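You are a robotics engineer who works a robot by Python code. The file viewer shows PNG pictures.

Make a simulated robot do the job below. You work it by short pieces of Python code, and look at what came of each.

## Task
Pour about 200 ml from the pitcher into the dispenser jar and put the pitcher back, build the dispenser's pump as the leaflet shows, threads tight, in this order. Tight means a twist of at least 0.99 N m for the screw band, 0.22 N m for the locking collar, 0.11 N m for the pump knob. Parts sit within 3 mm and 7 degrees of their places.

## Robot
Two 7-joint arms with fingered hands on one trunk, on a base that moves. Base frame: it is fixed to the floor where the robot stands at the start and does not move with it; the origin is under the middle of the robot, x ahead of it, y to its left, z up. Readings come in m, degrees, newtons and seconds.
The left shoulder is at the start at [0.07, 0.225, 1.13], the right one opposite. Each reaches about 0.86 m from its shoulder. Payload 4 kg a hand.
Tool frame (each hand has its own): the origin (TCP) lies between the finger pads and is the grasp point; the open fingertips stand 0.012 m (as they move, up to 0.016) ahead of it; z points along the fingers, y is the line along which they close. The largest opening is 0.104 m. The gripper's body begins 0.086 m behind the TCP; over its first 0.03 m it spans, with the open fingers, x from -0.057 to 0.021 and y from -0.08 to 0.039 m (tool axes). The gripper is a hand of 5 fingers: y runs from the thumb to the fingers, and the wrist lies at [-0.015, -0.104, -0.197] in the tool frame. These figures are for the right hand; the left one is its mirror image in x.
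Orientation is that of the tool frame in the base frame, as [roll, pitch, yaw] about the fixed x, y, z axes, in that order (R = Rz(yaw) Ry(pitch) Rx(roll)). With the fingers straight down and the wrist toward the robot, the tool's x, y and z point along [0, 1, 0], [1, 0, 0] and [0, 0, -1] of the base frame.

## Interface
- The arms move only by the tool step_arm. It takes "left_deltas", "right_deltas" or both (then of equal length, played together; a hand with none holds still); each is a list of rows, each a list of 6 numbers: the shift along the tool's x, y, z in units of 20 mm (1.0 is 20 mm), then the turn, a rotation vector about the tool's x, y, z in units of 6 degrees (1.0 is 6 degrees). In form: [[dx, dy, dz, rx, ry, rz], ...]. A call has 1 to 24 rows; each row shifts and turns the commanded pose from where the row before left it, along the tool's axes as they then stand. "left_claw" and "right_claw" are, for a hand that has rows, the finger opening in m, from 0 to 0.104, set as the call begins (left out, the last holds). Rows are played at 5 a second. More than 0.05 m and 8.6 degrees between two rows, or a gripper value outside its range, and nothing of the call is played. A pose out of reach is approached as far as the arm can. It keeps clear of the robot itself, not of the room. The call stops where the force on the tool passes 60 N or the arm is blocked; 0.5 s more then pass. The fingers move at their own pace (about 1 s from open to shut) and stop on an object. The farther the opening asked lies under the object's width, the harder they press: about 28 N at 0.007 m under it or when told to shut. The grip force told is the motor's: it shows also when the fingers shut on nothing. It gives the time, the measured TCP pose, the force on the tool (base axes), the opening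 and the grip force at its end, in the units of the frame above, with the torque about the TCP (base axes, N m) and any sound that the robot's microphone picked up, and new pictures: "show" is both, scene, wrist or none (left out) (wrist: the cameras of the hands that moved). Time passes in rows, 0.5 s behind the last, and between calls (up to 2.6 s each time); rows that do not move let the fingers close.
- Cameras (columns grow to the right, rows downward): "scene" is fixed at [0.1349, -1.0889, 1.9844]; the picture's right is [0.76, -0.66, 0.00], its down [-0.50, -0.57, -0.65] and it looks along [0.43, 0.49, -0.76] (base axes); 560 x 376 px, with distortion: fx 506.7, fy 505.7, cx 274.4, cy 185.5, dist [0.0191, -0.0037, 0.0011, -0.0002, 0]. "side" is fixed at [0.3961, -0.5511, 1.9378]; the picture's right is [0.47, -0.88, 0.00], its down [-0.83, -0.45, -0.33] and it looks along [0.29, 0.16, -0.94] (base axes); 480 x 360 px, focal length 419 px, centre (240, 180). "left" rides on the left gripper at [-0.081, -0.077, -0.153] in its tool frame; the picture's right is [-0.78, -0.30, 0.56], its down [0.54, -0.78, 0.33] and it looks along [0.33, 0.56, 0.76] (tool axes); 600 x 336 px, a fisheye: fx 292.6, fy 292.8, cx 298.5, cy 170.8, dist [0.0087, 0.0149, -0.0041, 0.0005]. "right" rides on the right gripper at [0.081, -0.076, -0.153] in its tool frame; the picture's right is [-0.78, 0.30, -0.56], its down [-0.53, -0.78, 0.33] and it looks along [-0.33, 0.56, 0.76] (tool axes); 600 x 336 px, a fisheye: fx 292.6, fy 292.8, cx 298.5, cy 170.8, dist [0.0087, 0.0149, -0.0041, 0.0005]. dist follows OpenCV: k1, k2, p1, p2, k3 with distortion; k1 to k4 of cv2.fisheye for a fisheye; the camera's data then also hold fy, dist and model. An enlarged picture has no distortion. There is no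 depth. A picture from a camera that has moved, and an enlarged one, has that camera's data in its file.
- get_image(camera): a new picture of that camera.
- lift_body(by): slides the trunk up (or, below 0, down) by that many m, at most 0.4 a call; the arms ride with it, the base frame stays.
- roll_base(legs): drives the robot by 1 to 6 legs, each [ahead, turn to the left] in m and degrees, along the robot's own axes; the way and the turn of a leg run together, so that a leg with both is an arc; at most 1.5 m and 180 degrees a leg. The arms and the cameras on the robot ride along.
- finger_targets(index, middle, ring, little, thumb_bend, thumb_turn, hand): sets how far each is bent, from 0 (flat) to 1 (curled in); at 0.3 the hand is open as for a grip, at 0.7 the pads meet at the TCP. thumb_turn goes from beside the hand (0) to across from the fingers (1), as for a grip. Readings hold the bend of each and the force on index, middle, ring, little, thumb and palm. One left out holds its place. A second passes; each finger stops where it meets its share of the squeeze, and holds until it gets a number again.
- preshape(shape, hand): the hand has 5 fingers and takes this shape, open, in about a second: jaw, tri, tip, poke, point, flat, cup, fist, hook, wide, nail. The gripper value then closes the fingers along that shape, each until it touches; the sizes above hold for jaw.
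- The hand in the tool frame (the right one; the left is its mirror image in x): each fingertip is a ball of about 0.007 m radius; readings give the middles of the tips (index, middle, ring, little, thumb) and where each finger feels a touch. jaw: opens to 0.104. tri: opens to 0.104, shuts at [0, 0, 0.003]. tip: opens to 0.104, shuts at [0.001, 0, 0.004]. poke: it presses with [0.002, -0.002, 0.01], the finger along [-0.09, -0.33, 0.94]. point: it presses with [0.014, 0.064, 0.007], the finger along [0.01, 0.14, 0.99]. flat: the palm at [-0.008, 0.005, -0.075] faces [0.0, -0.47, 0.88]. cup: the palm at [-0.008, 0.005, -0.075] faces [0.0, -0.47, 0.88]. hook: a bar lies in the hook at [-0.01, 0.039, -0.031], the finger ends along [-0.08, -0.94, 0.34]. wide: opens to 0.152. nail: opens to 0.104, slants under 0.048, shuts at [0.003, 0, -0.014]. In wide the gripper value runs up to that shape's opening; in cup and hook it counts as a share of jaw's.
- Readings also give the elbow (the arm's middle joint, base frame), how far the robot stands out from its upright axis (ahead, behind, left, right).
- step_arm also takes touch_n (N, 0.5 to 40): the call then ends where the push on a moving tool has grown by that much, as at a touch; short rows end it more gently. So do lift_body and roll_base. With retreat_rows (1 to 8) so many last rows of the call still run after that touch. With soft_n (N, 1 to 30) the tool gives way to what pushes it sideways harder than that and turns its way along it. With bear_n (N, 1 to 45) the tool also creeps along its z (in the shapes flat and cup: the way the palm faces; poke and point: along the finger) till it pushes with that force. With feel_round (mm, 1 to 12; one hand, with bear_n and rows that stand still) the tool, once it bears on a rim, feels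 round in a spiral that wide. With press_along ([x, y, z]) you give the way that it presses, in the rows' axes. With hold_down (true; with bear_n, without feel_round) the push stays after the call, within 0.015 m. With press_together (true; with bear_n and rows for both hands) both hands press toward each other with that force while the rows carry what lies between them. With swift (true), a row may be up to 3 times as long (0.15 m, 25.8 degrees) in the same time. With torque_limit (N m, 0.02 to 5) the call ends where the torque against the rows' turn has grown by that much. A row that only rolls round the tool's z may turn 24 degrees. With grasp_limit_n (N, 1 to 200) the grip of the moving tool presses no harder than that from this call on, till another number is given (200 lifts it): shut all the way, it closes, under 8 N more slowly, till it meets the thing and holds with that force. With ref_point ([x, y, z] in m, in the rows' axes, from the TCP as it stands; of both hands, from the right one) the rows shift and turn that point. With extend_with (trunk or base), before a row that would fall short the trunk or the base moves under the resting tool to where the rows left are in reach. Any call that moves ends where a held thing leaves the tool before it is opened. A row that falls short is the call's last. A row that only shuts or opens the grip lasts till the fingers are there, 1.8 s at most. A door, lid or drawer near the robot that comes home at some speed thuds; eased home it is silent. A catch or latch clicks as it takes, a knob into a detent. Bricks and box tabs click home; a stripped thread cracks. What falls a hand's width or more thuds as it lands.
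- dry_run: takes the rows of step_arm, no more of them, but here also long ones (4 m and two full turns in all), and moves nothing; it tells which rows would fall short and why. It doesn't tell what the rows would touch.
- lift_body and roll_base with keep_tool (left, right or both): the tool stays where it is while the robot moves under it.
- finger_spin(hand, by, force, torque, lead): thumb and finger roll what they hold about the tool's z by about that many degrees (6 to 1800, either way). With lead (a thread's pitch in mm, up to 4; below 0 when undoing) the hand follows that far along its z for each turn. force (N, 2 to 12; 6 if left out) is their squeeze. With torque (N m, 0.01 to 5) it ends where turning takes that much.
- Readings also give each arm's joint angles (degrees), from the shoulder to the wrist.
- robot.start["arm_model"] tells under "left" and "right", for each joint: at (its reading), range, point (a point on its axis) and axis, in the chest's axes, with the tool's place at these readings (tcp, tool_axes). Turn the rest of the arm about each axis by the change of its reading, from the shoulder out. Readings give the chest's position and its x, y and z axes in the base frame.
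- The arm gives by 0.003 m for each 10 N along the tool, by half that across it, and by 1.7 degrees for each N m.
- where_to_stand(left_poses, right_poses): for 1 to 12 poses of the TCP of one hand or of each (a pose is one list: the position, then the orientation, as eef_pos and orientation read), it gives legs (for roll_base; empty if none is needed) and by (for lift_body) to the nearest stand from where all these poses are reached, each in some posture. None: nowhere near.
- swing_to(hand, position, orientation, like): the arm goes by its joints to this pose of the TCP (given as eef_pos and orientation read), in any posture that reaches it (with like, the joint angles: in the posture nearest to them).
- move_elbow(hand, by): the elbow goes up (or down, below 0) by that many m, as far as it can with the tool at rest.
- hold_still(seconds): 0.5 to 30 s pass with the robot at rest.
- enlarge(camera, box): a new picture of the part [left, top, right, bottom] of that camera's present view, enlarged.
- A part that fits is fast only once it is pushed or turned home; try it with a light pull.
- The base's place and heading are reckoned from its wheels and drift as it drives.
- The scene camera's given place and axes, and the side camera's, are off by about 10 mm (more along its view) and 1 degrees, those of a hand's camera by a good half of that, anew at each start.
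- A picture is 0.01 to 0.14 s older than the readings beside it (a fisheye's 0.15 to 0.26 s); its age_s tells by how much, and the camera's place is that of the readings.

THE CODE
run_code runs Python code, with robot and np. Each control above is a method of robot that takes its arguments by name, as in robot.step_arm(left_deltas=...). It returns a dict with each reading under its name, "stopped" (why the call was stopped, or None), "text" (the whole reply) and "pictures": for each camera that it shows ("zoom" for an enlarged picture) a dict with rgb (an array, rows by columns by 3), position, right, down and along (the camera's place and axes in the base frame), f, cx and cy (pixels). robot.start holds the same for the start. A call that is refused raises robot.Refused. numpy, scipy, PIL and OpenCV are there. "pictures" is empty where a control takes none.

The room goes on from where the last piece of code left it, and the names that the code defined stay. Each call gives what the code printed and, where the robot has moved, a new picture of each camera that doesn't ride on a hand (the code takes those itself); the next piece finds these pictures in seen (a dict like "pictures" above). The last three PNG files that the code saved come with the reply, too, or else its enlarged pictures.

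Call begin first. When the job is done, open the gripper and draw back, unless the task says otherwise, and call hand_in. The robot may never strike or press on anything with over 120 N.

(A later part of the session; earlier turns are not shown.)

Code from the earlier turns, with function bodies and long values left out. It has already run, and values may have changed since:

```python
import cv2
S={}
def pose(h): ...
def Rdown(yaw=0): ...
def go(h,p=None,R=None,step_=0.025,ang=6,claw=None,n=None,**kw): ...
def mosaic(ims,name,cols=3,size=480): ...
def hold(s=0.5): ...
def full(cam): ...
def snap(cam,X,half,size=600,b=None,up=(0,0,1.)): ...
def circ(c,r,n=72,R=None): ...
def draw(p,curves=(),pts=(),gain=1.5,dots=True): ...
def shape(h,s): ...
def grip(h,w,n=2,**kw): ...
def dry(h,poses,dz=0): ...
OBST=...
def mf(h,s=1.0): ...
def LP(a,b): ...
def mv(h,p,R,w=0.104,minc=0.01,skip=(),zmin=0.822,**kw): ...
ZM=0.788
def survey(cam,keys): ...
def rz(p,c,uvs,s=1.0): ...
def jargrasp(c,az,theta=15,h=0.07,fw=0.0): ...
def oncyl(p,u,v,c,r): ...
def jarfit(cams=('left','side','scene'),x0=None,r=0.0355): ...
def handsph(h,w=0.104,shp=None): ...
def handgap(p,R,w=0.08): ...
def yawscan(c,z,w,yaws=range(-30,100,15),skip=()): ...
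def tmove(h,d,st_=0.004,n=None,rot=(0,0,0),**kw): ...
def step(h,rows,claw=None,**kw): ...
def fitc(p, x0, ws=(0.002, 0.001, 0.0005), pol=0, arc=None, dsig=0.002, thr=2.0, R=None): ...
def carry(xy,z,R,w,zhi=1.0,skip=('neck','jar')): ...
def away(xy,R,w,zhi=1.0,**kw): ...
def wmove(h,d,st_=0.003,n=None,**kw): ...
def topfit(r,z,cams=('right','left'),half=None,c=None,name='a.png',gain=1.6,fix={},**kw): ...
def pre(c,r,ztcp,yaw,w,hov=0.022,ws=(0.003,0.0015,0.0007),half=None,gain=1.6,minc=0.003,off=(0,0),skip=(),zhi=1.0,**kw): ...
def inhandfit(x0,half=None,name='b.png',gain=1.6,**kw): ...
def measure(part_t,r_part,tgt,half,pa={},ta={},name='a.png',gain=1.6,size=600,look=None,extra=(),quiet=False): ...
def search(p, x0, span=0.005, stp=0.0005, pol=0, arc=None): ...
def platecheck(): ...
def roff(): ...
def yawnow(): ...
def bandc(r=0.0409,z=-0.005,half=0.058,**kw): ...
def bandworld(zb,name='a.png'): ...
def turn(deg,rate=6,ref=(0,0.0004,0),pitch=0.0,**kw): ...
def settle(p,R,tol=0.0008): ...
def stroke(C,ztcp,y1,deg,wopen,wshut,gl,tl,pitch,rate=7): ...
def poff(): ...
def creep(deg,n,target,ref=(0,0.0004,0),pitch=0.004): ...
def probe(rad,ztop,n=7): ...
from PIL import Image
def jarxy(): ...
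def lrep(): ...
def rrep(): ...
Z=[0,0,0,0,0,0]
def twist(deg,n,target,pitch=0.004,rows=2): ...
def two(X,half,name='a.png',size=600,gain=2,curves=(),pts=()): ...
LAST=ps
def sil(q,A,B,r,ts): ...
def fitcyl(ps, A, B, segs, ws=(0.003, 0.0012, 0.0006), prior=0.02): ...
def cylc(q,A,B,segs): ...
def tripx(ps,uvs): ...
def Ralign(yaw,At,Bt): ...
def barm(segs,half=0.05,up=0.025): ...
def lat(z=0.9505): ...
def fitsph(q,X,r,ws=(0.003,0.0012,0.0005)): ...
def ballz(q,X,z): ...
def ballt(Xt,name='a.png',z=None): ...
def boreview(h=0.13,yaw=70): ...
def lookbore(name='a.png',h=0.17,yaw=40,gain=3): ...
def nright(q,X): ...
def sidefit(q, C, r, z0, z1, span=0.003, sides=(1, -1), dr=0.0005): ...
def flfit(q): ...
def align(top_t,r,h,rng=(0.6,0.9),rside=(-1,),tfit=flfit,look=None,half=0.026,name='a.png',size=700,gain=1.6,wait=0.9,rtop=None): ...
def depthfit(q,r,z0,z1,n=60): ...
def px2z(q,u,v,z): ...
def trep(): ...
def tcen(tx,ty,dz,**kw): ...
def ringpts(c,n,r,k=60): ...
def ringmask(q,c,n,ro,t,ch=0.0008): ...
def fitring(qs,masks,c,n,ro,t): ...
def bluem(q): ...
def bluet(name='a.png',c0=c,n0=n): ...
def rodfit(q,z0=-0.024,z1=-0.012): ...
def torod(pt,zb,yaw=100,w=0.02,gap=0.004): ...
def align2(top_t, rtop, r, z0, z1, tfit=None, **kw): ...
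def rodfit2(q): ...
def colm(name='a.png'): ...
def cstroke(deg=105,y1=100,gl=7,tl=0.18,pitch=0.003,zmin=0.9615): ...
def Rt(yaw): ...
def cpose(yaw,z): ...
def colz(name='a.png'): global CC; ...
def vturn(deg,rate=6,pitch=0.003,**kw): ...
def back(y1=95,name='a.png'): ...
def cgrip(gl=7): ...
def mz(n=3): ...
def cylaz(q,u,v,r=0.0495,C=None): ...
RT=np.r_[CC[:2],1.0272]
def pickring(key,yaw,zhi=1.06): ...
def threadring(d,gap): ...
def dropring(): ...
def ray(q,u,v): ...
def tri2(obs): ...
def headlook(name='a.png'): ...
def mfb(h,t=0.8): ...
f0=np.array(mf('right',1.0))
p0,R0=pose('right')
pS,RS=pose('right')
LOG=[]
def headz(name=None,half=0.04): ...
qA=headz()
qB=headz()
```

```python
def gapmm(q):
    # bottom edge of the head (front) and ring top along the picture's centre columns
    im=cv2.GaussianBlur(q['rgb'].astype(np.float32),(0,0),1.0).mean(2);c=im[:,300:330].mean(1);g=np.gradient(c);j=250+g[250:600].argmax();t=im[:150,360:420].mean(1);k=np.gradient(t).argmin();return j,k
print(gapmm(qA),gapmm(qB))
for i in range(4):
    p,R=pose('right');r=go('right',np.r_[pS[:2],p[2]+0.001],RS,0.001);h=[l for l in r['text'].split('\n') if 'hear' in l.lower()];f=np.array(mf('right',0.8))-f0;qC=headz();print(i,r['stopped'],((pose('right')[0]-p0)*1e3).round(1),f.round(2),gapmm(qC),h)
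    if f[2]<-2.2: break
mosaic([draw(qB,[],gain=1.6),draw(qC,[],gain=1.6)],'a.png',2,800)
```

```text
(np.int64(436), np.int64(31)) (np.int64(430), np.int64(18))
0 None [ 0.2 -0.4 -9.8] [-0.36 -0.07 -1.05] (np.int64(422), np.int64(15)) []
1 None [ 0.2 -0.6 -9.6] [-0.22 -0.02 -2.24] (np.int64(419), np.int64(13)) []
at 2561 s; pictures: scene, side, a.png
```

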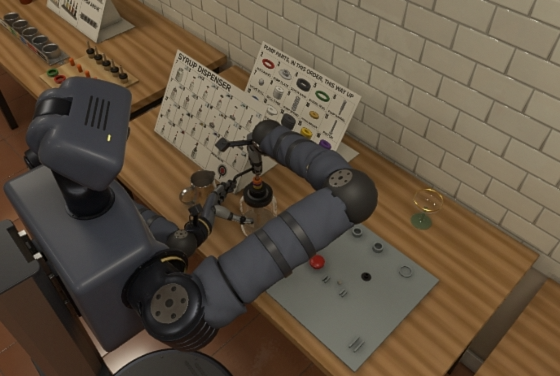

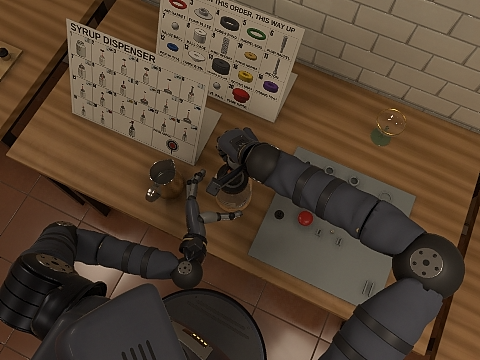

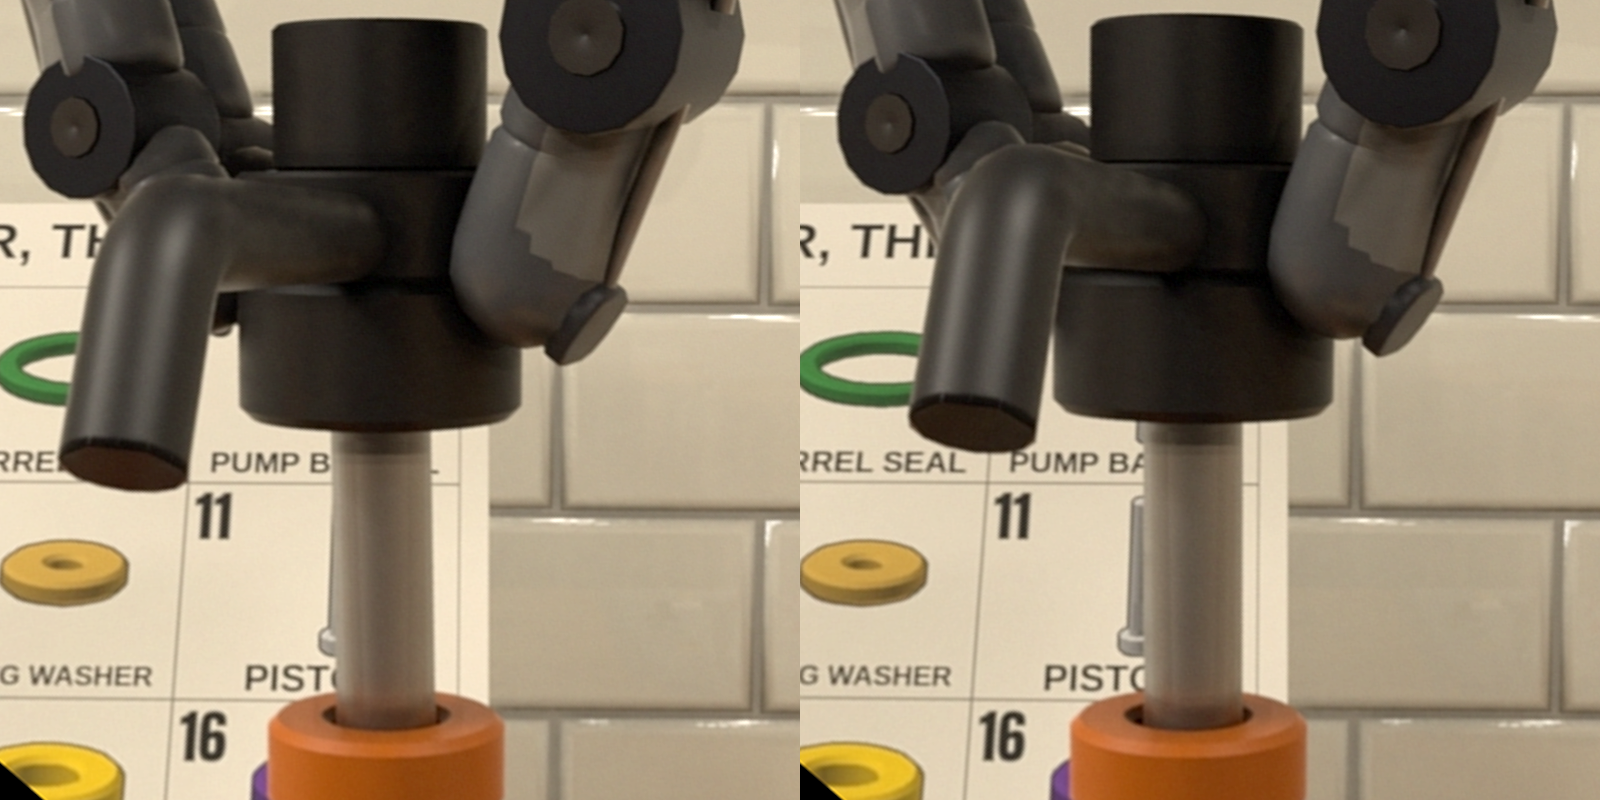

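```python
print('az',cylaz(qC,172,422,0.074,np.array([0.7107,-0.3741])),cylaz(qB,124,466,0.074,np.array([0.7107,-0.3727])),yawnow())
grip('right',0.0,3,grasp_limit_n=22)
for i in range(12):
    p,R=pose('right');r=go('right',np.r_[pS[:2],p[2]-0.002],RS,0.001,touch_n=6);h=[l for l in r['text'].split('\n') if 'hear' in l.lower()];f=np.array(mf('right',0.8))-f0;qC=headz();print(i,r['stopped'],((pose('right')[0]-p0)*1e3).round(1),f.round(2),gapmm(qC),S['right_finger forces'],h)
    if f[2]>18 or np.linalg.norm(f[:2])>2.5 or h: break
mosaic([draw(qB,[],gain=1.6),draw(qC,[],gain=1.6)],'a.png',2,800)
```

```text
az (175.2, 1.0252) (174.0, 1.0224) 59.30000000000001
0 None [ -0.2  -0.7 -10.4] [ 0.13  0.16 -0.7 ] (np.int64(430), np.int64(23)) [8.3, 10.9, 0.0, 0.0, 20.9, 0.0] []
1 None [  0.   -0.6 -11. ] [-0.34 -0.19  2.45] (np.int64(432), np.int64(26)) [9.7, 12.0, 0.0, 0.0, 23.0, 0.0] []
2 None [  0.5   0.5 -11.5] [ 0.26 -0.95  6.36] (np.int64(433), np.int64(28)) [10.2, 12.8, 0.0, 0.0, 24.1, 0.0] []
3 None [  0.6   0.3 -10.9] [-0.34 -0.37  9.32] (np.int64(434), np.int64(29)) [11.5, 13.3, 0.0, 0.1, 24.5, 0.0] []
4 None [  0.3   0.1 -12.9] [-0.13 -0.02 11.99] (np.int64(438), np.int64(34)) [11.6, 13.7, 0.0, 0.1, 25.3, 0.0] []
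!! heard: snap
5 None [ -0.6  -1.4 -16.7] [ 0.05 -0.08  9.96] (np.int64(471), np.int64(67)) [13.4, 14.2, 0.0, 0.0, 23.8, 0.1] ['heard: snap']
at 2573 s; pictures: scene, side, a.png
```

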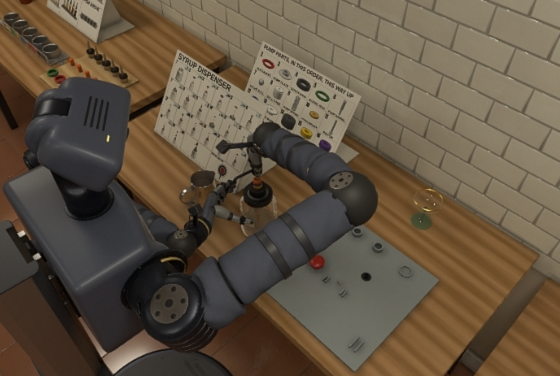

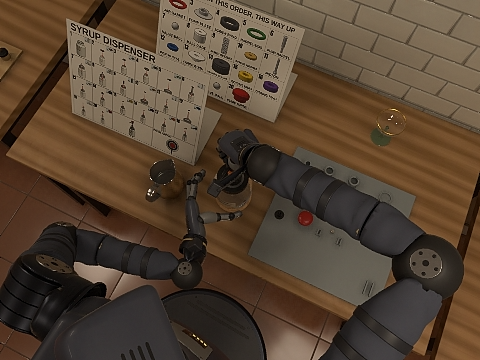

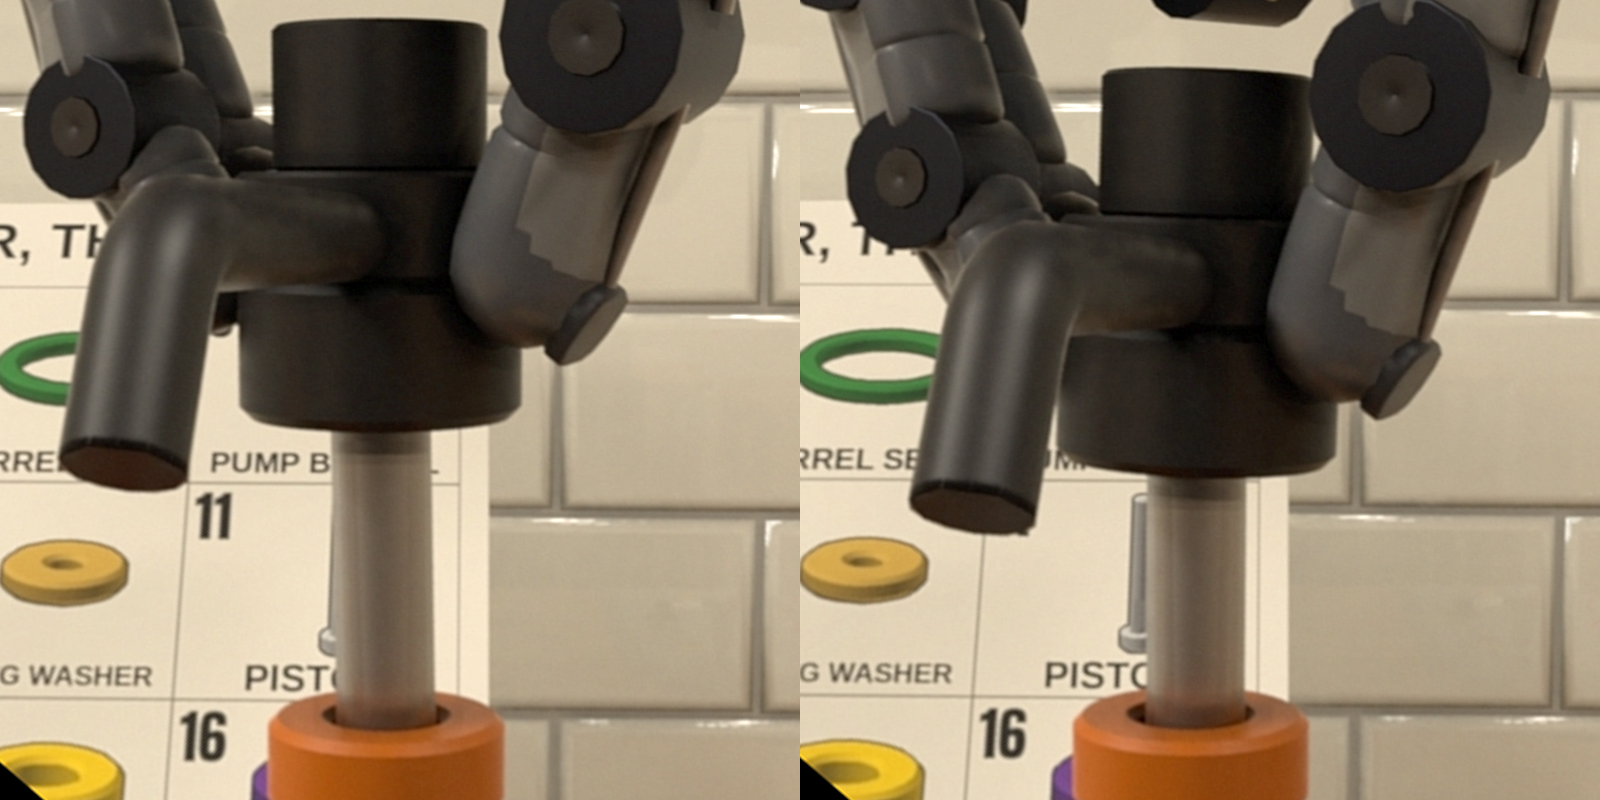

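```python
for i in range(5):
    p,R=pose('right');r=go('right',np.r_[pS[:2],p[2]-0.0015],RS,0.001,touch_n=6);h=[l for l in r['text'].split('\n') if 'hear' in l.lower()];f=np.array(mf('right',0.8))-f0;qC=headz();print(i,r['stopped'],((pose('right')[0]-p0)*1e3).round(1),f.round(2),gapmm(qC),h)
    if f[2]>17 or np.linalg.norm(f[:2])>2.5 or h: break
qD=qC
for i in range(14):
    p,R=pose('right');r=go('right',np.r_[pS[:2],p[2]+0.0015],RS,0.001);h=[l for l in r['text'].split('\n') if 'hear' in l.lower()];f=np.array(mf('right',0.8))-f0;qC=headz();print('up',i,r['stopped'],((pose('right')[0]-p0)*1e3).round(1),f.round(2),gapmm(qC),h)
    if f[2]<-1.5: break
mosaic([draw(qD,[],gain=1.6),draw(qC,[],gain=1.6)],'a.png',2,800)
```

```text
0 None [  1.1   0.4 -17. ] [-0.24 -1.01 12.82] (np.int64(476), np.int64(72)) []
1 None [ -0.2  -0.1 -16.3] [ 0.56  0.07 14.55] (np.int64(479), np.int64(74)) []
2 None [ -0.1  -0.2 -16.3] [ 0.34  0.09 14.76] (np.int64(478), np.int64(73)) []
3 None [  0.2   0.2 -16.7] [ 0.01  0.11 17.56] (np.int64(482), np.int64(78)) []
up 0 None [ -0.1  -0.1 -16.5] [ 0.1   0.25 14.58] (np.int64(482), np.int64(77)) []
up 1 None [  1.   -1.7 -16.5] [ 0.02  0.43 12.72] (np.int64(479), np.int64(76)) []
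up 2 None [ -0.4   0.4 -16.2] [ 0.25 -0.07  9.52] (np.int64(483), np.int64(77)) []
up 3 None [  1.3  -1.4 -17.1] [-0.28 -0.03  7.84] (np.int64(479), np.int64(76)) []
up 4 None [  0.2  -2.1 -17.5] [0.21 0.26 6.3 ] (np.int64(490), np.int64(86)) []
up 5 None [ -0.9  -0.3 -16.8] [ 0.06 -0.29  2.85] (np.int64(491), np.int64(87)) []
up 6 None [  0.2  -0.4 -17.3] [0.03 0.16 1.05] (np.int64(492), np.int64(90)) []
up 7 None [  1.   -0.5 -15. ] [ 0.09 -0.4  -0.67] (np.int64(471), np.int64(72)) []
up 8 None [  0.9   0.  -14.7] [ 0.24 -0.61 -4.98] (np.int64(471), np.int64(69)) []
at 2594 s; pictures: scene, side, a.png
```

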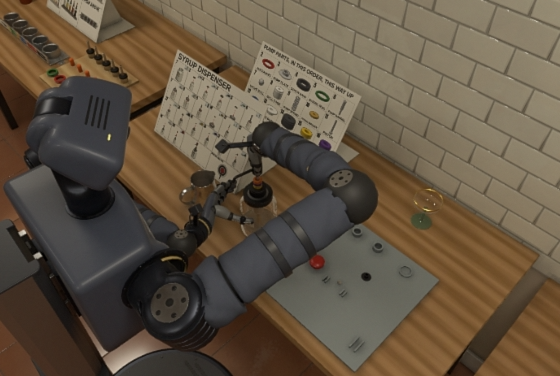

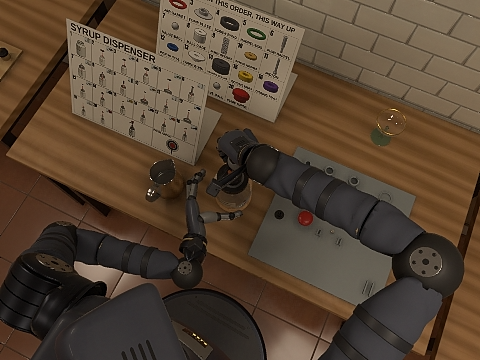

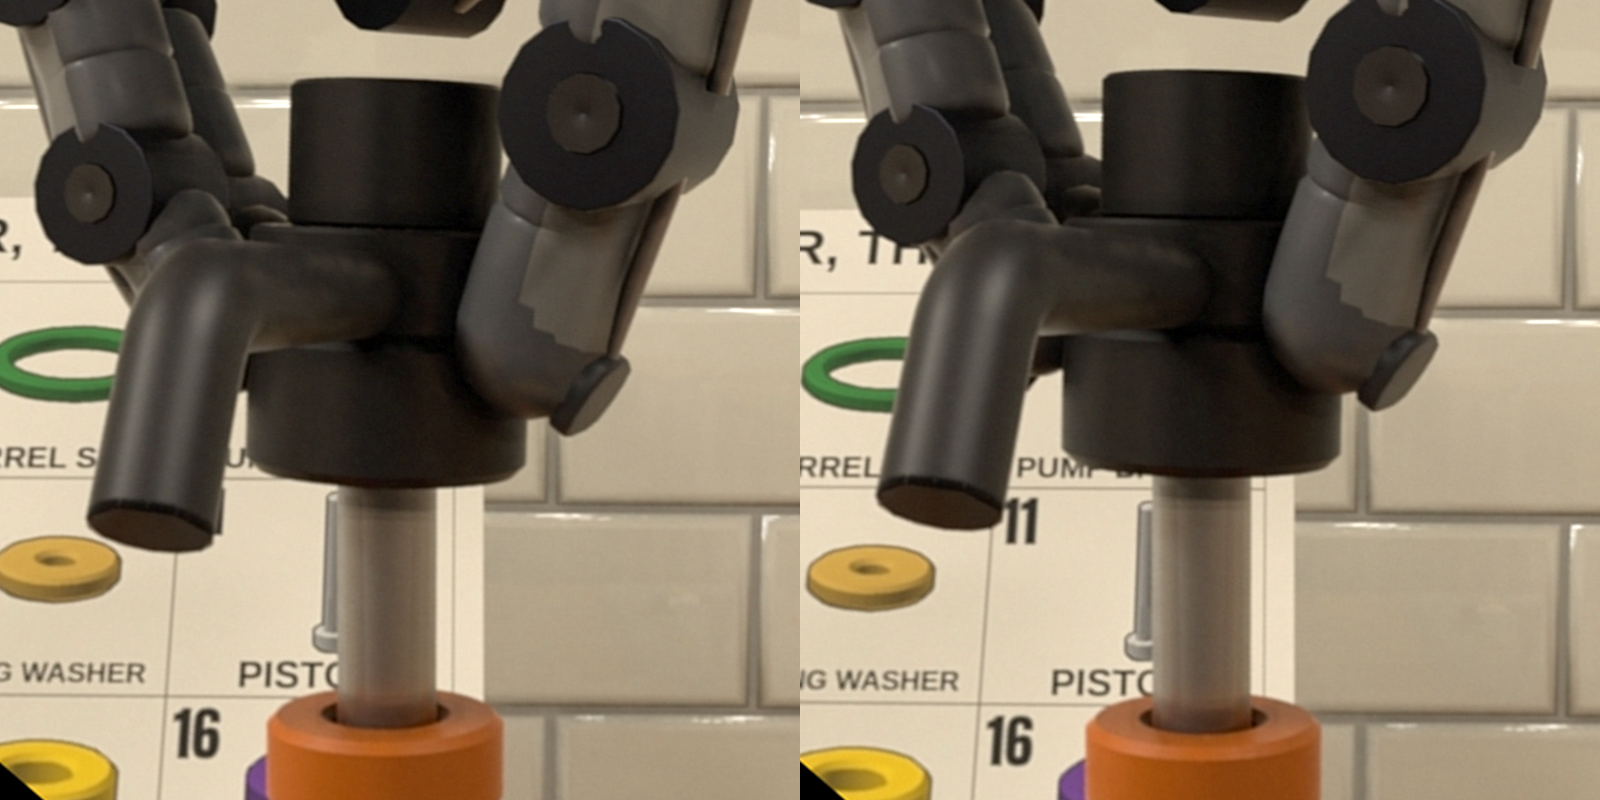

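```python
p,R=pose('right');go('right',np.r_[pS[:2],p[2]-0.0012],RS,0.001);print(np.array(mf('right',0.8))-f0)
grip('right',0.0,3,grasp_limit_n=6);print(np.array(mf('right',0.6))-f0)
grip('right',0.046,4);print(S['stopped']);wmove('right',[0,0,0.035],0.004,touch_n=2);hold(1)
qr=snap('right',np.r_[RT[0]-0.03,RT[1],1.025],0.06,800);ql=snap('left',np.r_[RT[:2],1.02],0.05,800);mosaic([draw(qr,[],gain=1.8),draw(ql,[],gain=1.6)],'a.png',2,800)
```

```text
[ 0.21 -0.05 -2.84]
[-0.09 -0.07 -1.07]
None
at 2603 s; pictures: scene, side, a.png
```

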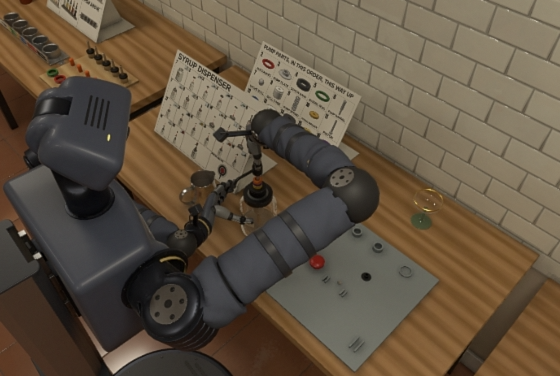

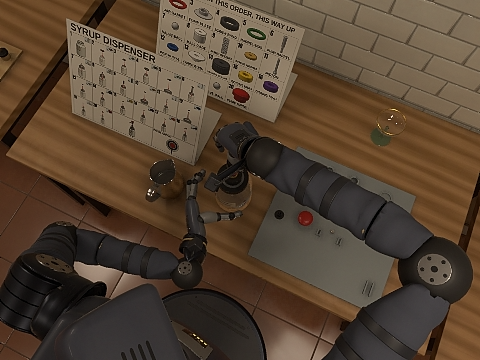

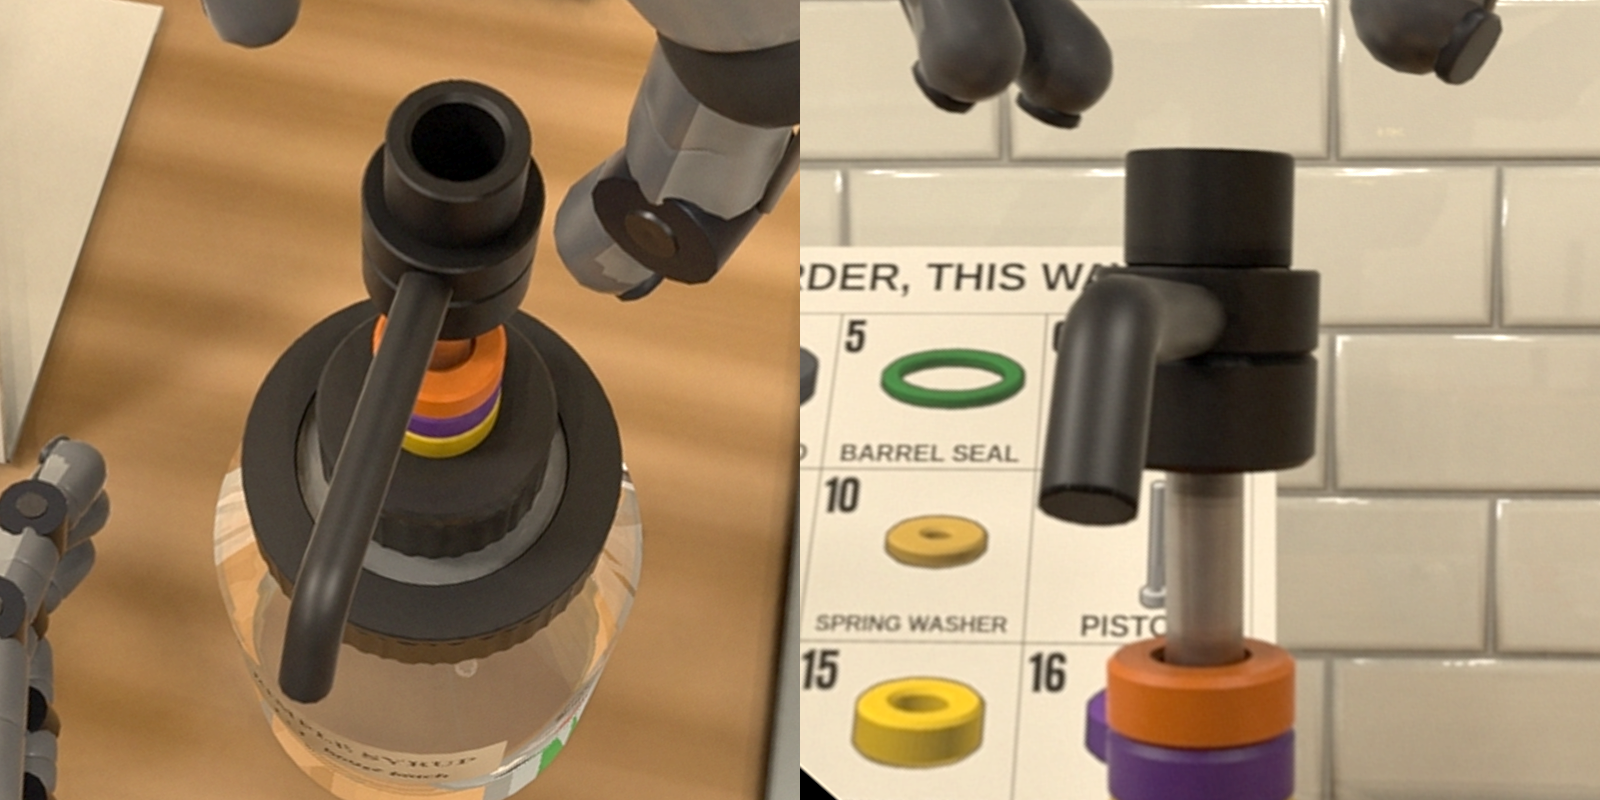

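```python
HT,e=tri2([(qr,458,137),(ql,1210-800,152)]);print(HT,e)
c,rr,cv=sidefit(ql,HT,0.0104,1.042,1.049);print(c,rr)
print('az',cylaz(ql,1089-800,500,0.074,np.r_[HT[0],c[1]+0.0004]),'tip',tri2([(qr,307,682),(ql,289,500)]))
```

```text
[ 0.7112 -0.3753  1.0507] [0.51, 0.51]
[ 0.7112 -0.3756] 0.0104
az (178.8, 1.0187) tip (array([ 0.6374, -0.3733,  1.0187]), [0.38, 0.38])
at 2603 s; pictures: none, as the robot has not moved
```

```python
OBST['rod']=(0.7112,-0.3753,0.014,1.052)
for i,rr in enumerate((0.025,0.04,0.055,0.07)): OBST['sp%d'%i]=(0.7112-rr,-0.3753+rr*0.03,0.006,1.039)
B0=np.array([0.745,-0.667,ZM+0.0059])
p,R=pose('right');go('right',[p[0],p[1],1.10],R,0.008)
away(B0[:2],Rdown(40),0.046,zhi=1.10)
shape('right','tip');grip('right',0.028,4)
yawscan(B0,ZM+0.012,0.028,range(-20,101,15),skip=('ballB',))
print(dry('right',[(np.r_[B0[:2],0.795],Rdown(40))])[:80])
R=Rdown(40);mv('right',np.r_[B0[:2],ZM+0.04],R,0.028,0.005,zmin=0.7,step_=0.015);hold(1)
xt=ballt([0,0,S['right_eef_pos'][2]-B0[2]],z=B0[2])
```

```text
[(-20, 0.015, 'rail'), (-5, 0.01, 'rail'), (10, 0.004, 'rail'), (25, -0.001, 'rail'), (40, -0.005, 'rail'), (55, -0.006, 'rail'), (70, -0.006, 'rail'), (85, -0.006, 'rail'), (100, -0.002, 'rail')]
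every row is in reach
right fingertips at the last pose, as now bent (base frame
ball in tool [-0.      0.0005  0.0333] 0.0058 57 z 0.8271771273248384
at 2616 s; pictures: scene, side, a.png
```

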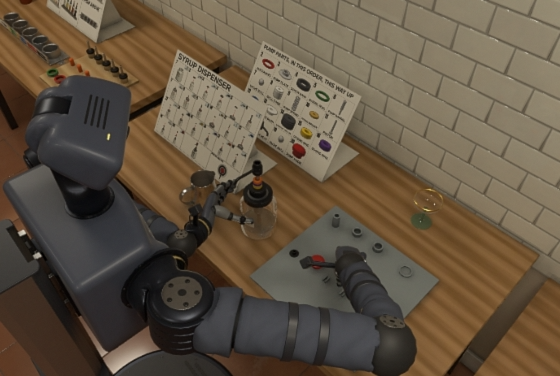

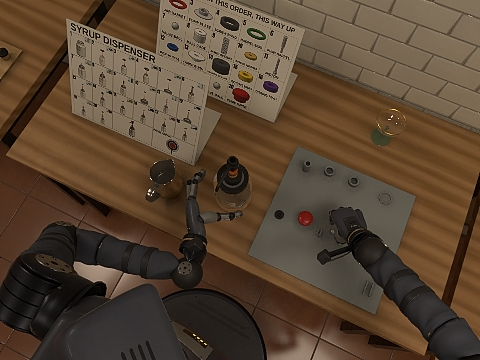

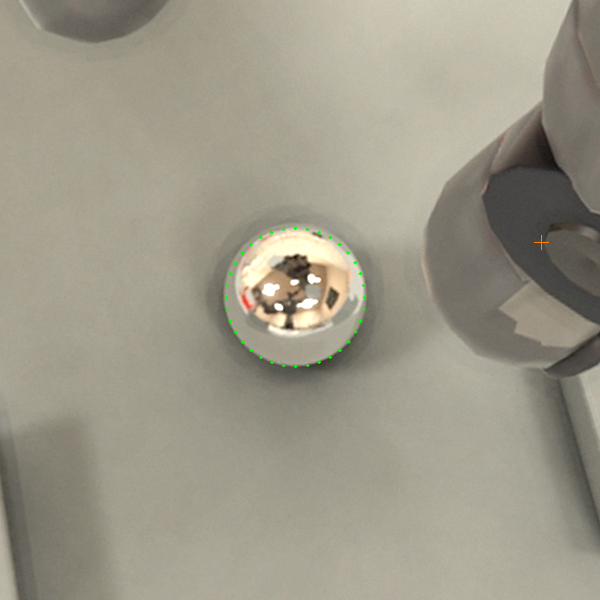

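```python
p,R=pose('right');B0=p+R@xt;print(B0);OBST['rail2']=(0.73,-0.63,0.013,0.7955)
yawscan(B0,ZM+0.012,0.028,range(-30,21,10),skip=('ballB',))
R=Rdown(-12);T=np.array([0.0005,-0.0007]);t=np.r_[B0[:2],ZM+0.0125]-R@np.r_[T,0]
print(dry('right',[(t+[0,0,0.02],R),(t-[0,0,0.005],R)])[:60])
mv('right',t+[0,0,0.018],R,0.028,0.003,zmin=0.7,step_=0.01,ang=5);hold(1)
xt=ballt([*T,S['right_eef_pos'][2]-B0[2]],z=B0[2])
Image.fromarray(draw(snap('right',B0,0.06,700),[],gain=1.4)).save('b.png')
```

```text
[ 0.7438 -0.6688  0.7937]
[(-30, 0.007, 'rail2'), (-20, 0.01, 'rail2'), (-10, 0.01, 'rail'), (0, 0.007, 'rail'), (10, 0.003, 'rail'), (20, -0.0, 'rail')]
every row is in reach
right fingertips at the last pose, as 
ball in tool [ 0.0017 -0.      0.0257] 0.006 61 z 0.8194025213183905
at 2619 s; pictures: scene, side, a.png, b.png
```

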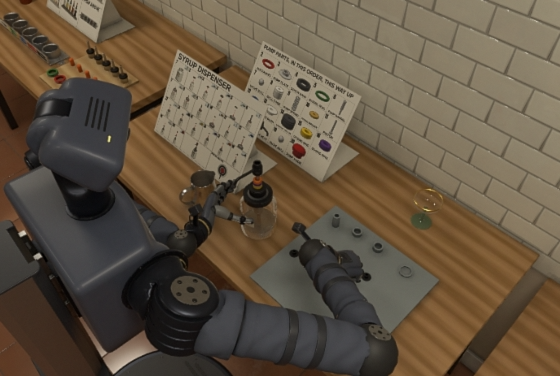

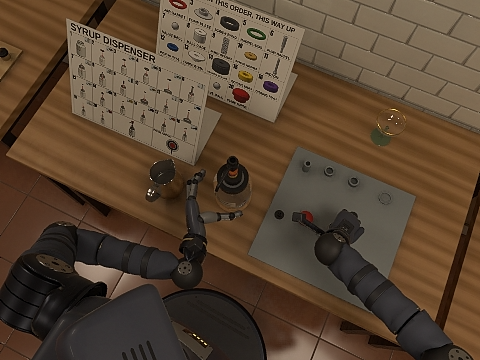

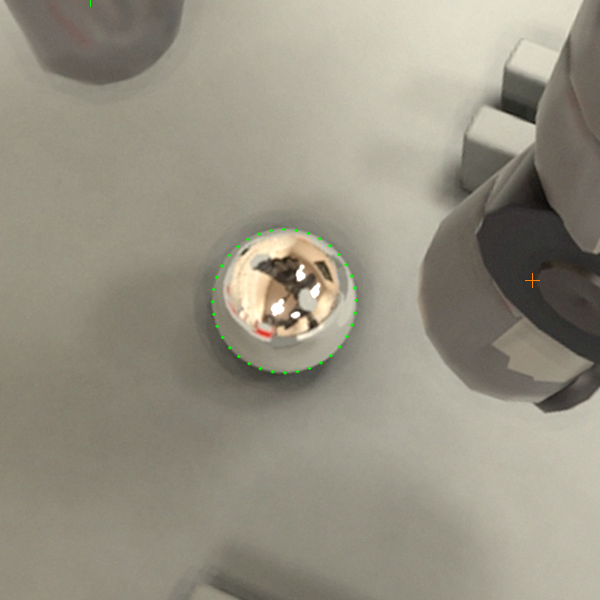

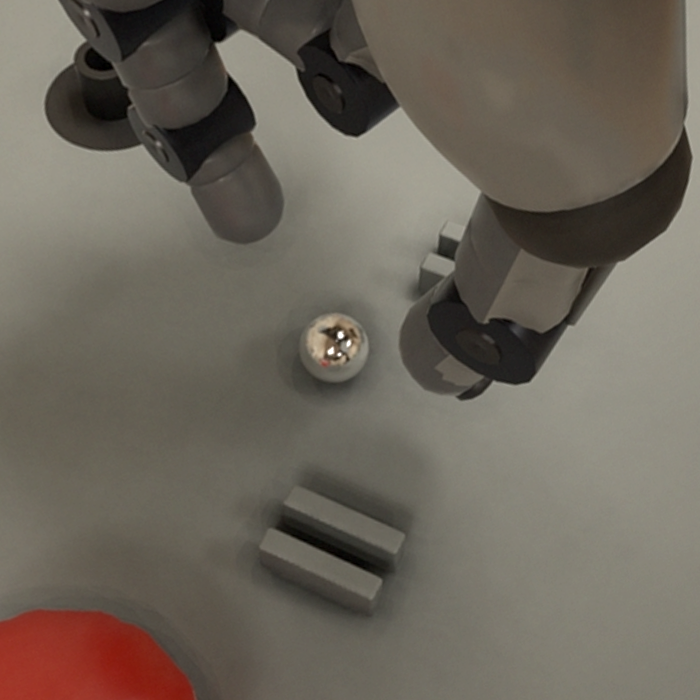

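```python
z=S['right_eef_pos'][2];tmove('right',np.r_[xt[:2]-T,z-(ZM+0.016)],0.004,touch_n=2);hold(0.9)
xt=ballt([*T,S['right_eef_pos'][2]-B0[2]],z=B0[2],name=None)
e=xt[:2]-T
if np.linalg.norm(e)>0.0005: tmove('right',np.r_[e,0],n=1)
r=wmove('right',[0,0,-0.007],0.001,touch_n=1.5);print(r['stopped'],S['right_eef_pos']);hold(0.9)
xt=ballt([*T,S['right_eef_pos'][2]-B0[2]],z=B0[2]);rrep();print(S['right_fingertips'])
```

```text
ball in tool [ 0.0005 -0.0022  0.0097] 0.006 62 z 0.803431127777641
STOP: stopped in row 6 (right hand): the force on the tool changed by as much as was asked
stopped in row 6 (right hand): the force on the tool changed by as much as was asked; the commanded pose now lies on the row's line, as far along as the tool got [0.7461, -0.6677, 0.8012]
ball in tool [0.0004 0.0001 0.0072] 0.006 62 z 0.8009288764737543
yaw -12.2 z 0.8016 w 0.0275 gf 0.3 ff [1.8, 0.0, 0.1, 0.1, 0.0, 0.0] F [0.4, 0.2, 2.8] M [-0.02, -0.03, -0.03] | LM [0.01, -0.03, 0.01] Lff [0.0, 0.0, 0.1, 0.0, 0.1, 0.0]
[[0.0004, 0.0211, 0.0038], [-0.0087, -0.0043, -0.0475], [-0.0244, -0.0068, -0.0566], [-0.0368, -0.0093, -0.0614], [0.0003, -0.0214, 0.0027]]
at 2625 s; pictures: scene, side, a.png
```

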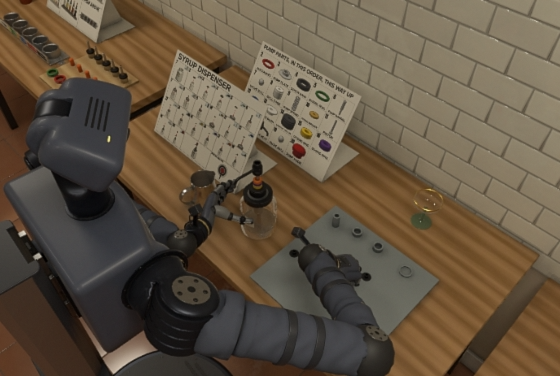

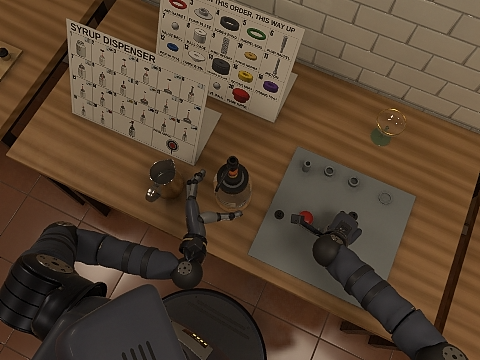

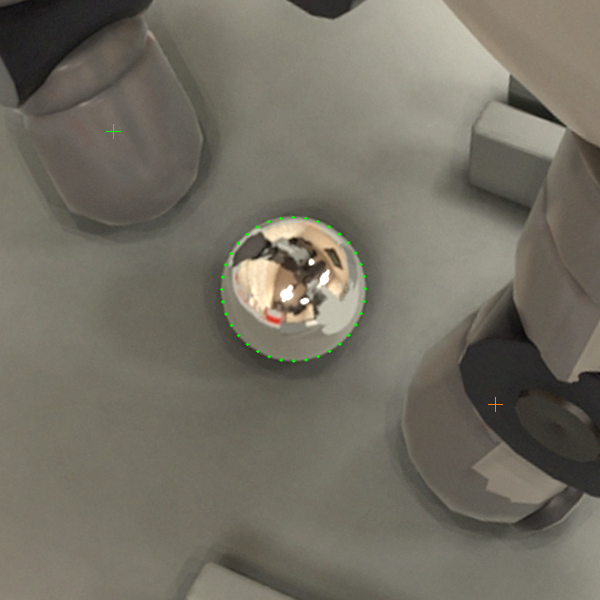

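```python
step('right',[Z]*6,0.0,grasp_limit_n=3,bear_n=1);rrep();print(S.get('right_touch'),S['right_fingertips']);hold(0.8)
xt=ballt([0.001,-0.0003,S['right_eef_pos'][2]-B0[2]],z=B0[2],name='b.png')
wmove('right',[0,0,0.008],0.003);hold(1.5);rrep();print(S.get('right_touch'));xt2=ballt(xt)
```

```text
yaw -12.2 z 0.8010 w 0.0059 gf 2.6 ff [3.4, 0.1, 0.1, 0.1, 3.0, 0.0] F [0.4, 0.8, 0.9] M [0.02, -0.01, 0.01] | LM [0.01, 0.01, 0.01] Lff [0.1, 0.0, 0.0, 0.0, 0.0, 0.1]
[[0.001, 0.0026, 0.006], None, None, None, [-0.0003, -0.0077, 0.0047]] [[0.0012, 0.0087, 0.0041], [-0.0087, -0.0045, -0.051], [-0.0241, -0.0068, -0.0601], [-0.0361, -0.0078, -0.0659], [0.0, -0.0142, 0.003]]
ball in tool [ 0.0014 -0.0026  0.0067] 0.0057 33 z 0.8004574263074471
yaw -12.2 z 0.8089 w 0.006 gf 2.6 ff [2.9, 0.0, 0.0, 0.0, 2.9, 0.0] F [0.2, 0.0, 0.0] M [-0.02, 0.02, 0.02] | LM [-0.02, 0.0, 0.0] Lff [0.1, 0.0, 0.0, 0.0, 0.0, 0.0]
[[-0.0003, 0.004, 0.0063], None, None, None, [-0.0001, -0.007, 0.0042]]
ball in tool [ 0.0008 -0.0031  0.0067] 0.0059 46 z 0.8089484018463493
at 2630 s; pictures: scene, side, b.png, a.png
```

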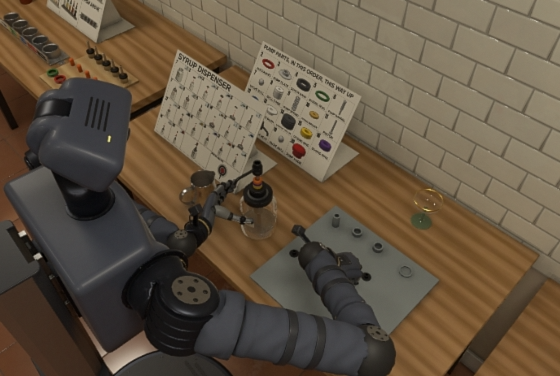

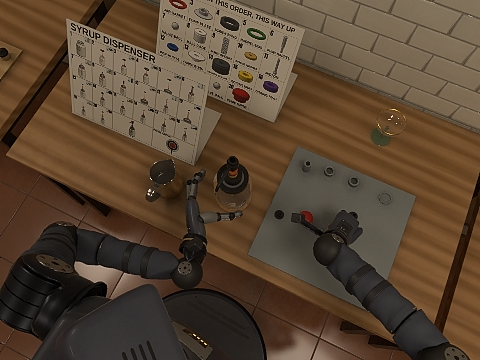

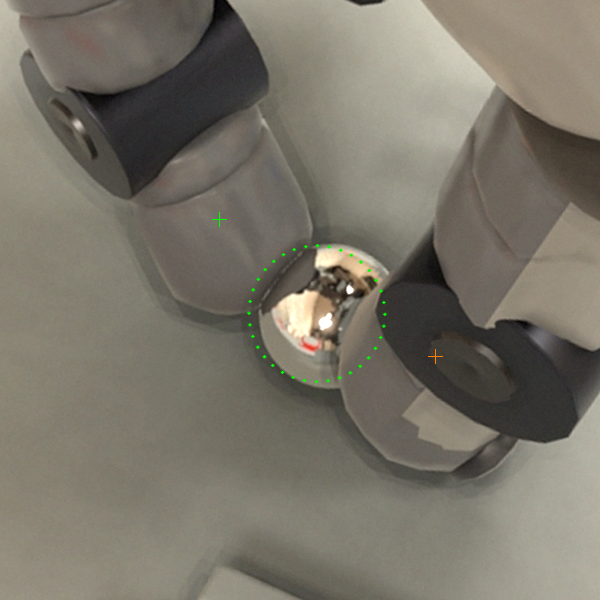

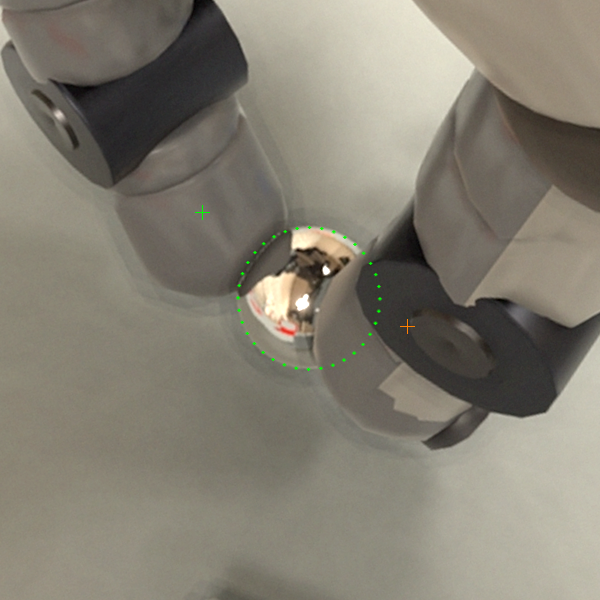

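```python
hold(3);xt3=ballt(xt2,name=None);print((xt3-xt2)*1e3)
assert np.linalg.norm(xt3-xt2)<0.0008
p,R=pose('right');go('right',[p[0],p[1],1.09],R,0.014)
R=Rdown(100);t=np.r_[HT[:2],1.0505+0.004+0.0059]-R@xt3
mv('right',np.r_[t[:2],1.09],R,0.012,0.012,step_=0.014,ang=4);go('right',t,R,0.004,touch_n=2);hold(1);rrep()
xt4=ballt(xt3,name=None)
def balllook():
    b=full('right');p,R=b['tool'];X0=p+R@xt4;look=HT+[0,0,0.004]
    qr=snap('right',look,0.025,750,b);ql=snap('left',look,0.025,750);rows=[];ims=[];Xs=[]
    for q in (qr,ql):
        X,r,n,cv=fitsph(q,X0,0.0059);Xs.append(X)
        if q is qr: x,e,k=fitc(q,np.r_[HT[:2],1.0500,0.0104],ws=(0.002,0.001,0.0004),dsig=0.0002,arc=(110,0) if False else None);C=x[:2];cv2_=circ(x[:3],0.0104);print(x,e,k)
        else: C,rr,cv2_=sidefit(q,HT,0.0104,1.042,1.049)
        nn=nright(q,HT)[:2];rows.append((nn,(X[:2]-C)@nn));print(q['cam'],X,r,n,C,'side',round(rows[-1][1]*1e3,2));ims.append(draw(q,[cv,cv2_],gain=1.8))
    d=np.linalg.solve([k[0] for k in rows],[k[1] for k in rows]);print('off',d*1e3);mosaic(ims,'a.png',2,750);globals()['LAST']=[qr,ql];return d
d=balllook()
```

```text
ball in tool [ 0.0008 -0.0036  0.0069] 0.0059 57 z 0.8089478556063247
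[ 0.0214 -0.5256  0.2696]
yaw 99.8 z 1.0675 w 0.0065 gf 2.8 ff [3.0, 0.0, 0.0, 0.0, 3.1, 0.2] F [-0.5, 0.0, -0.4] M [0.02, -0.02, 0.02] | LM [0.02, 0.01, 0.0] Lff [0.1, 0.0, 0.0, 0.0, 0.1, 0.0]
ball in tool [ 0.0009 -0.0036  0.0069] 0.0057 46 z 1.0670179460665705
[ 0.7105 -0.375   1.0499  0.0104] 0.06 52
right [ 0.7113 -0.3757  1.0601] 0.005643157884678284 47 [ 0.7105 -0.375 ] side 1.09
left [ 0.7116 -0.3765  1.0591] 0.0057885100694638255 47 [ 0.7112 -0.3757] side 0.75
off [ 0.8593 -0.6671]
at 2648 s; pictures: scene, side, a.png
```

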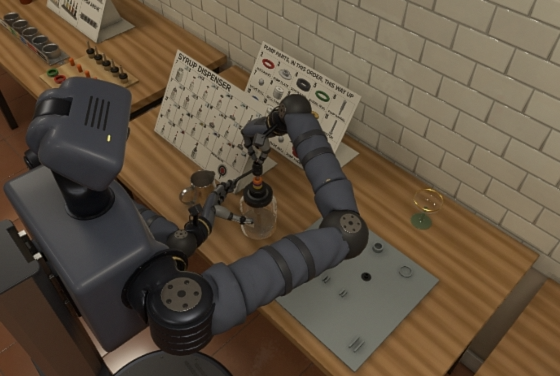

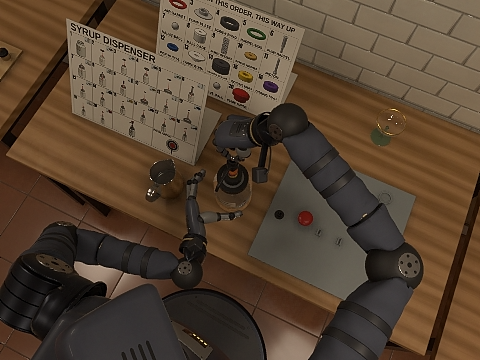

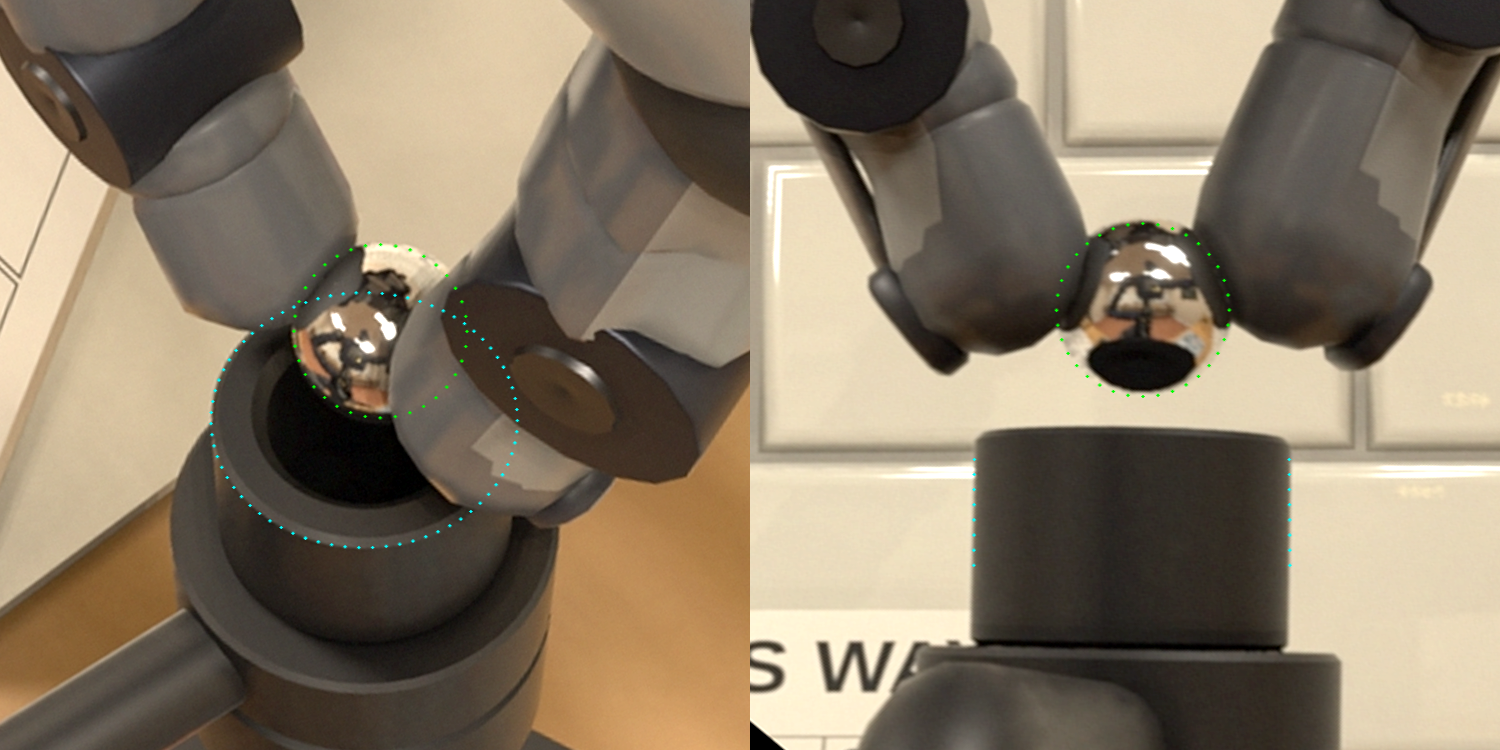

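```python
r=wmove('right',[-d[0]*0.8,-d[1]*0.8,-0.003],0.001,touch_n=1.5);print(r['stopped']);hold(0.9);rrep();d=balllook()
```

```text
None
yaw 99.8 z 1.0652 w 0.0065 gf 3.2 ff [3.0, 0.0, 0.1, 0.0, 2.9, 0.1] F [0.0, -0.3, 0.7] M [0.02, 0.01, -0.02] | LM [0.0, 0.01, 0.01] Lff [0.1, 0.0, 0.0, 0.1, 0.0, 0.0]
[ 0.7114 -0.375   1.0503  0.0104] 0.06 46
right [ 0.712  -0.3756  1.0583] 0.005834362264197763 48 [ 0.7114 -0.375 ] side 0.87
left [ 0.7122 -0.3757  1.0565] 0.005737687755443266 35 [ 0.7112 -0.3757] side 0.07
off [1.1406 0.0406]
at 2650 s; pictures: scene, side, a.png
```

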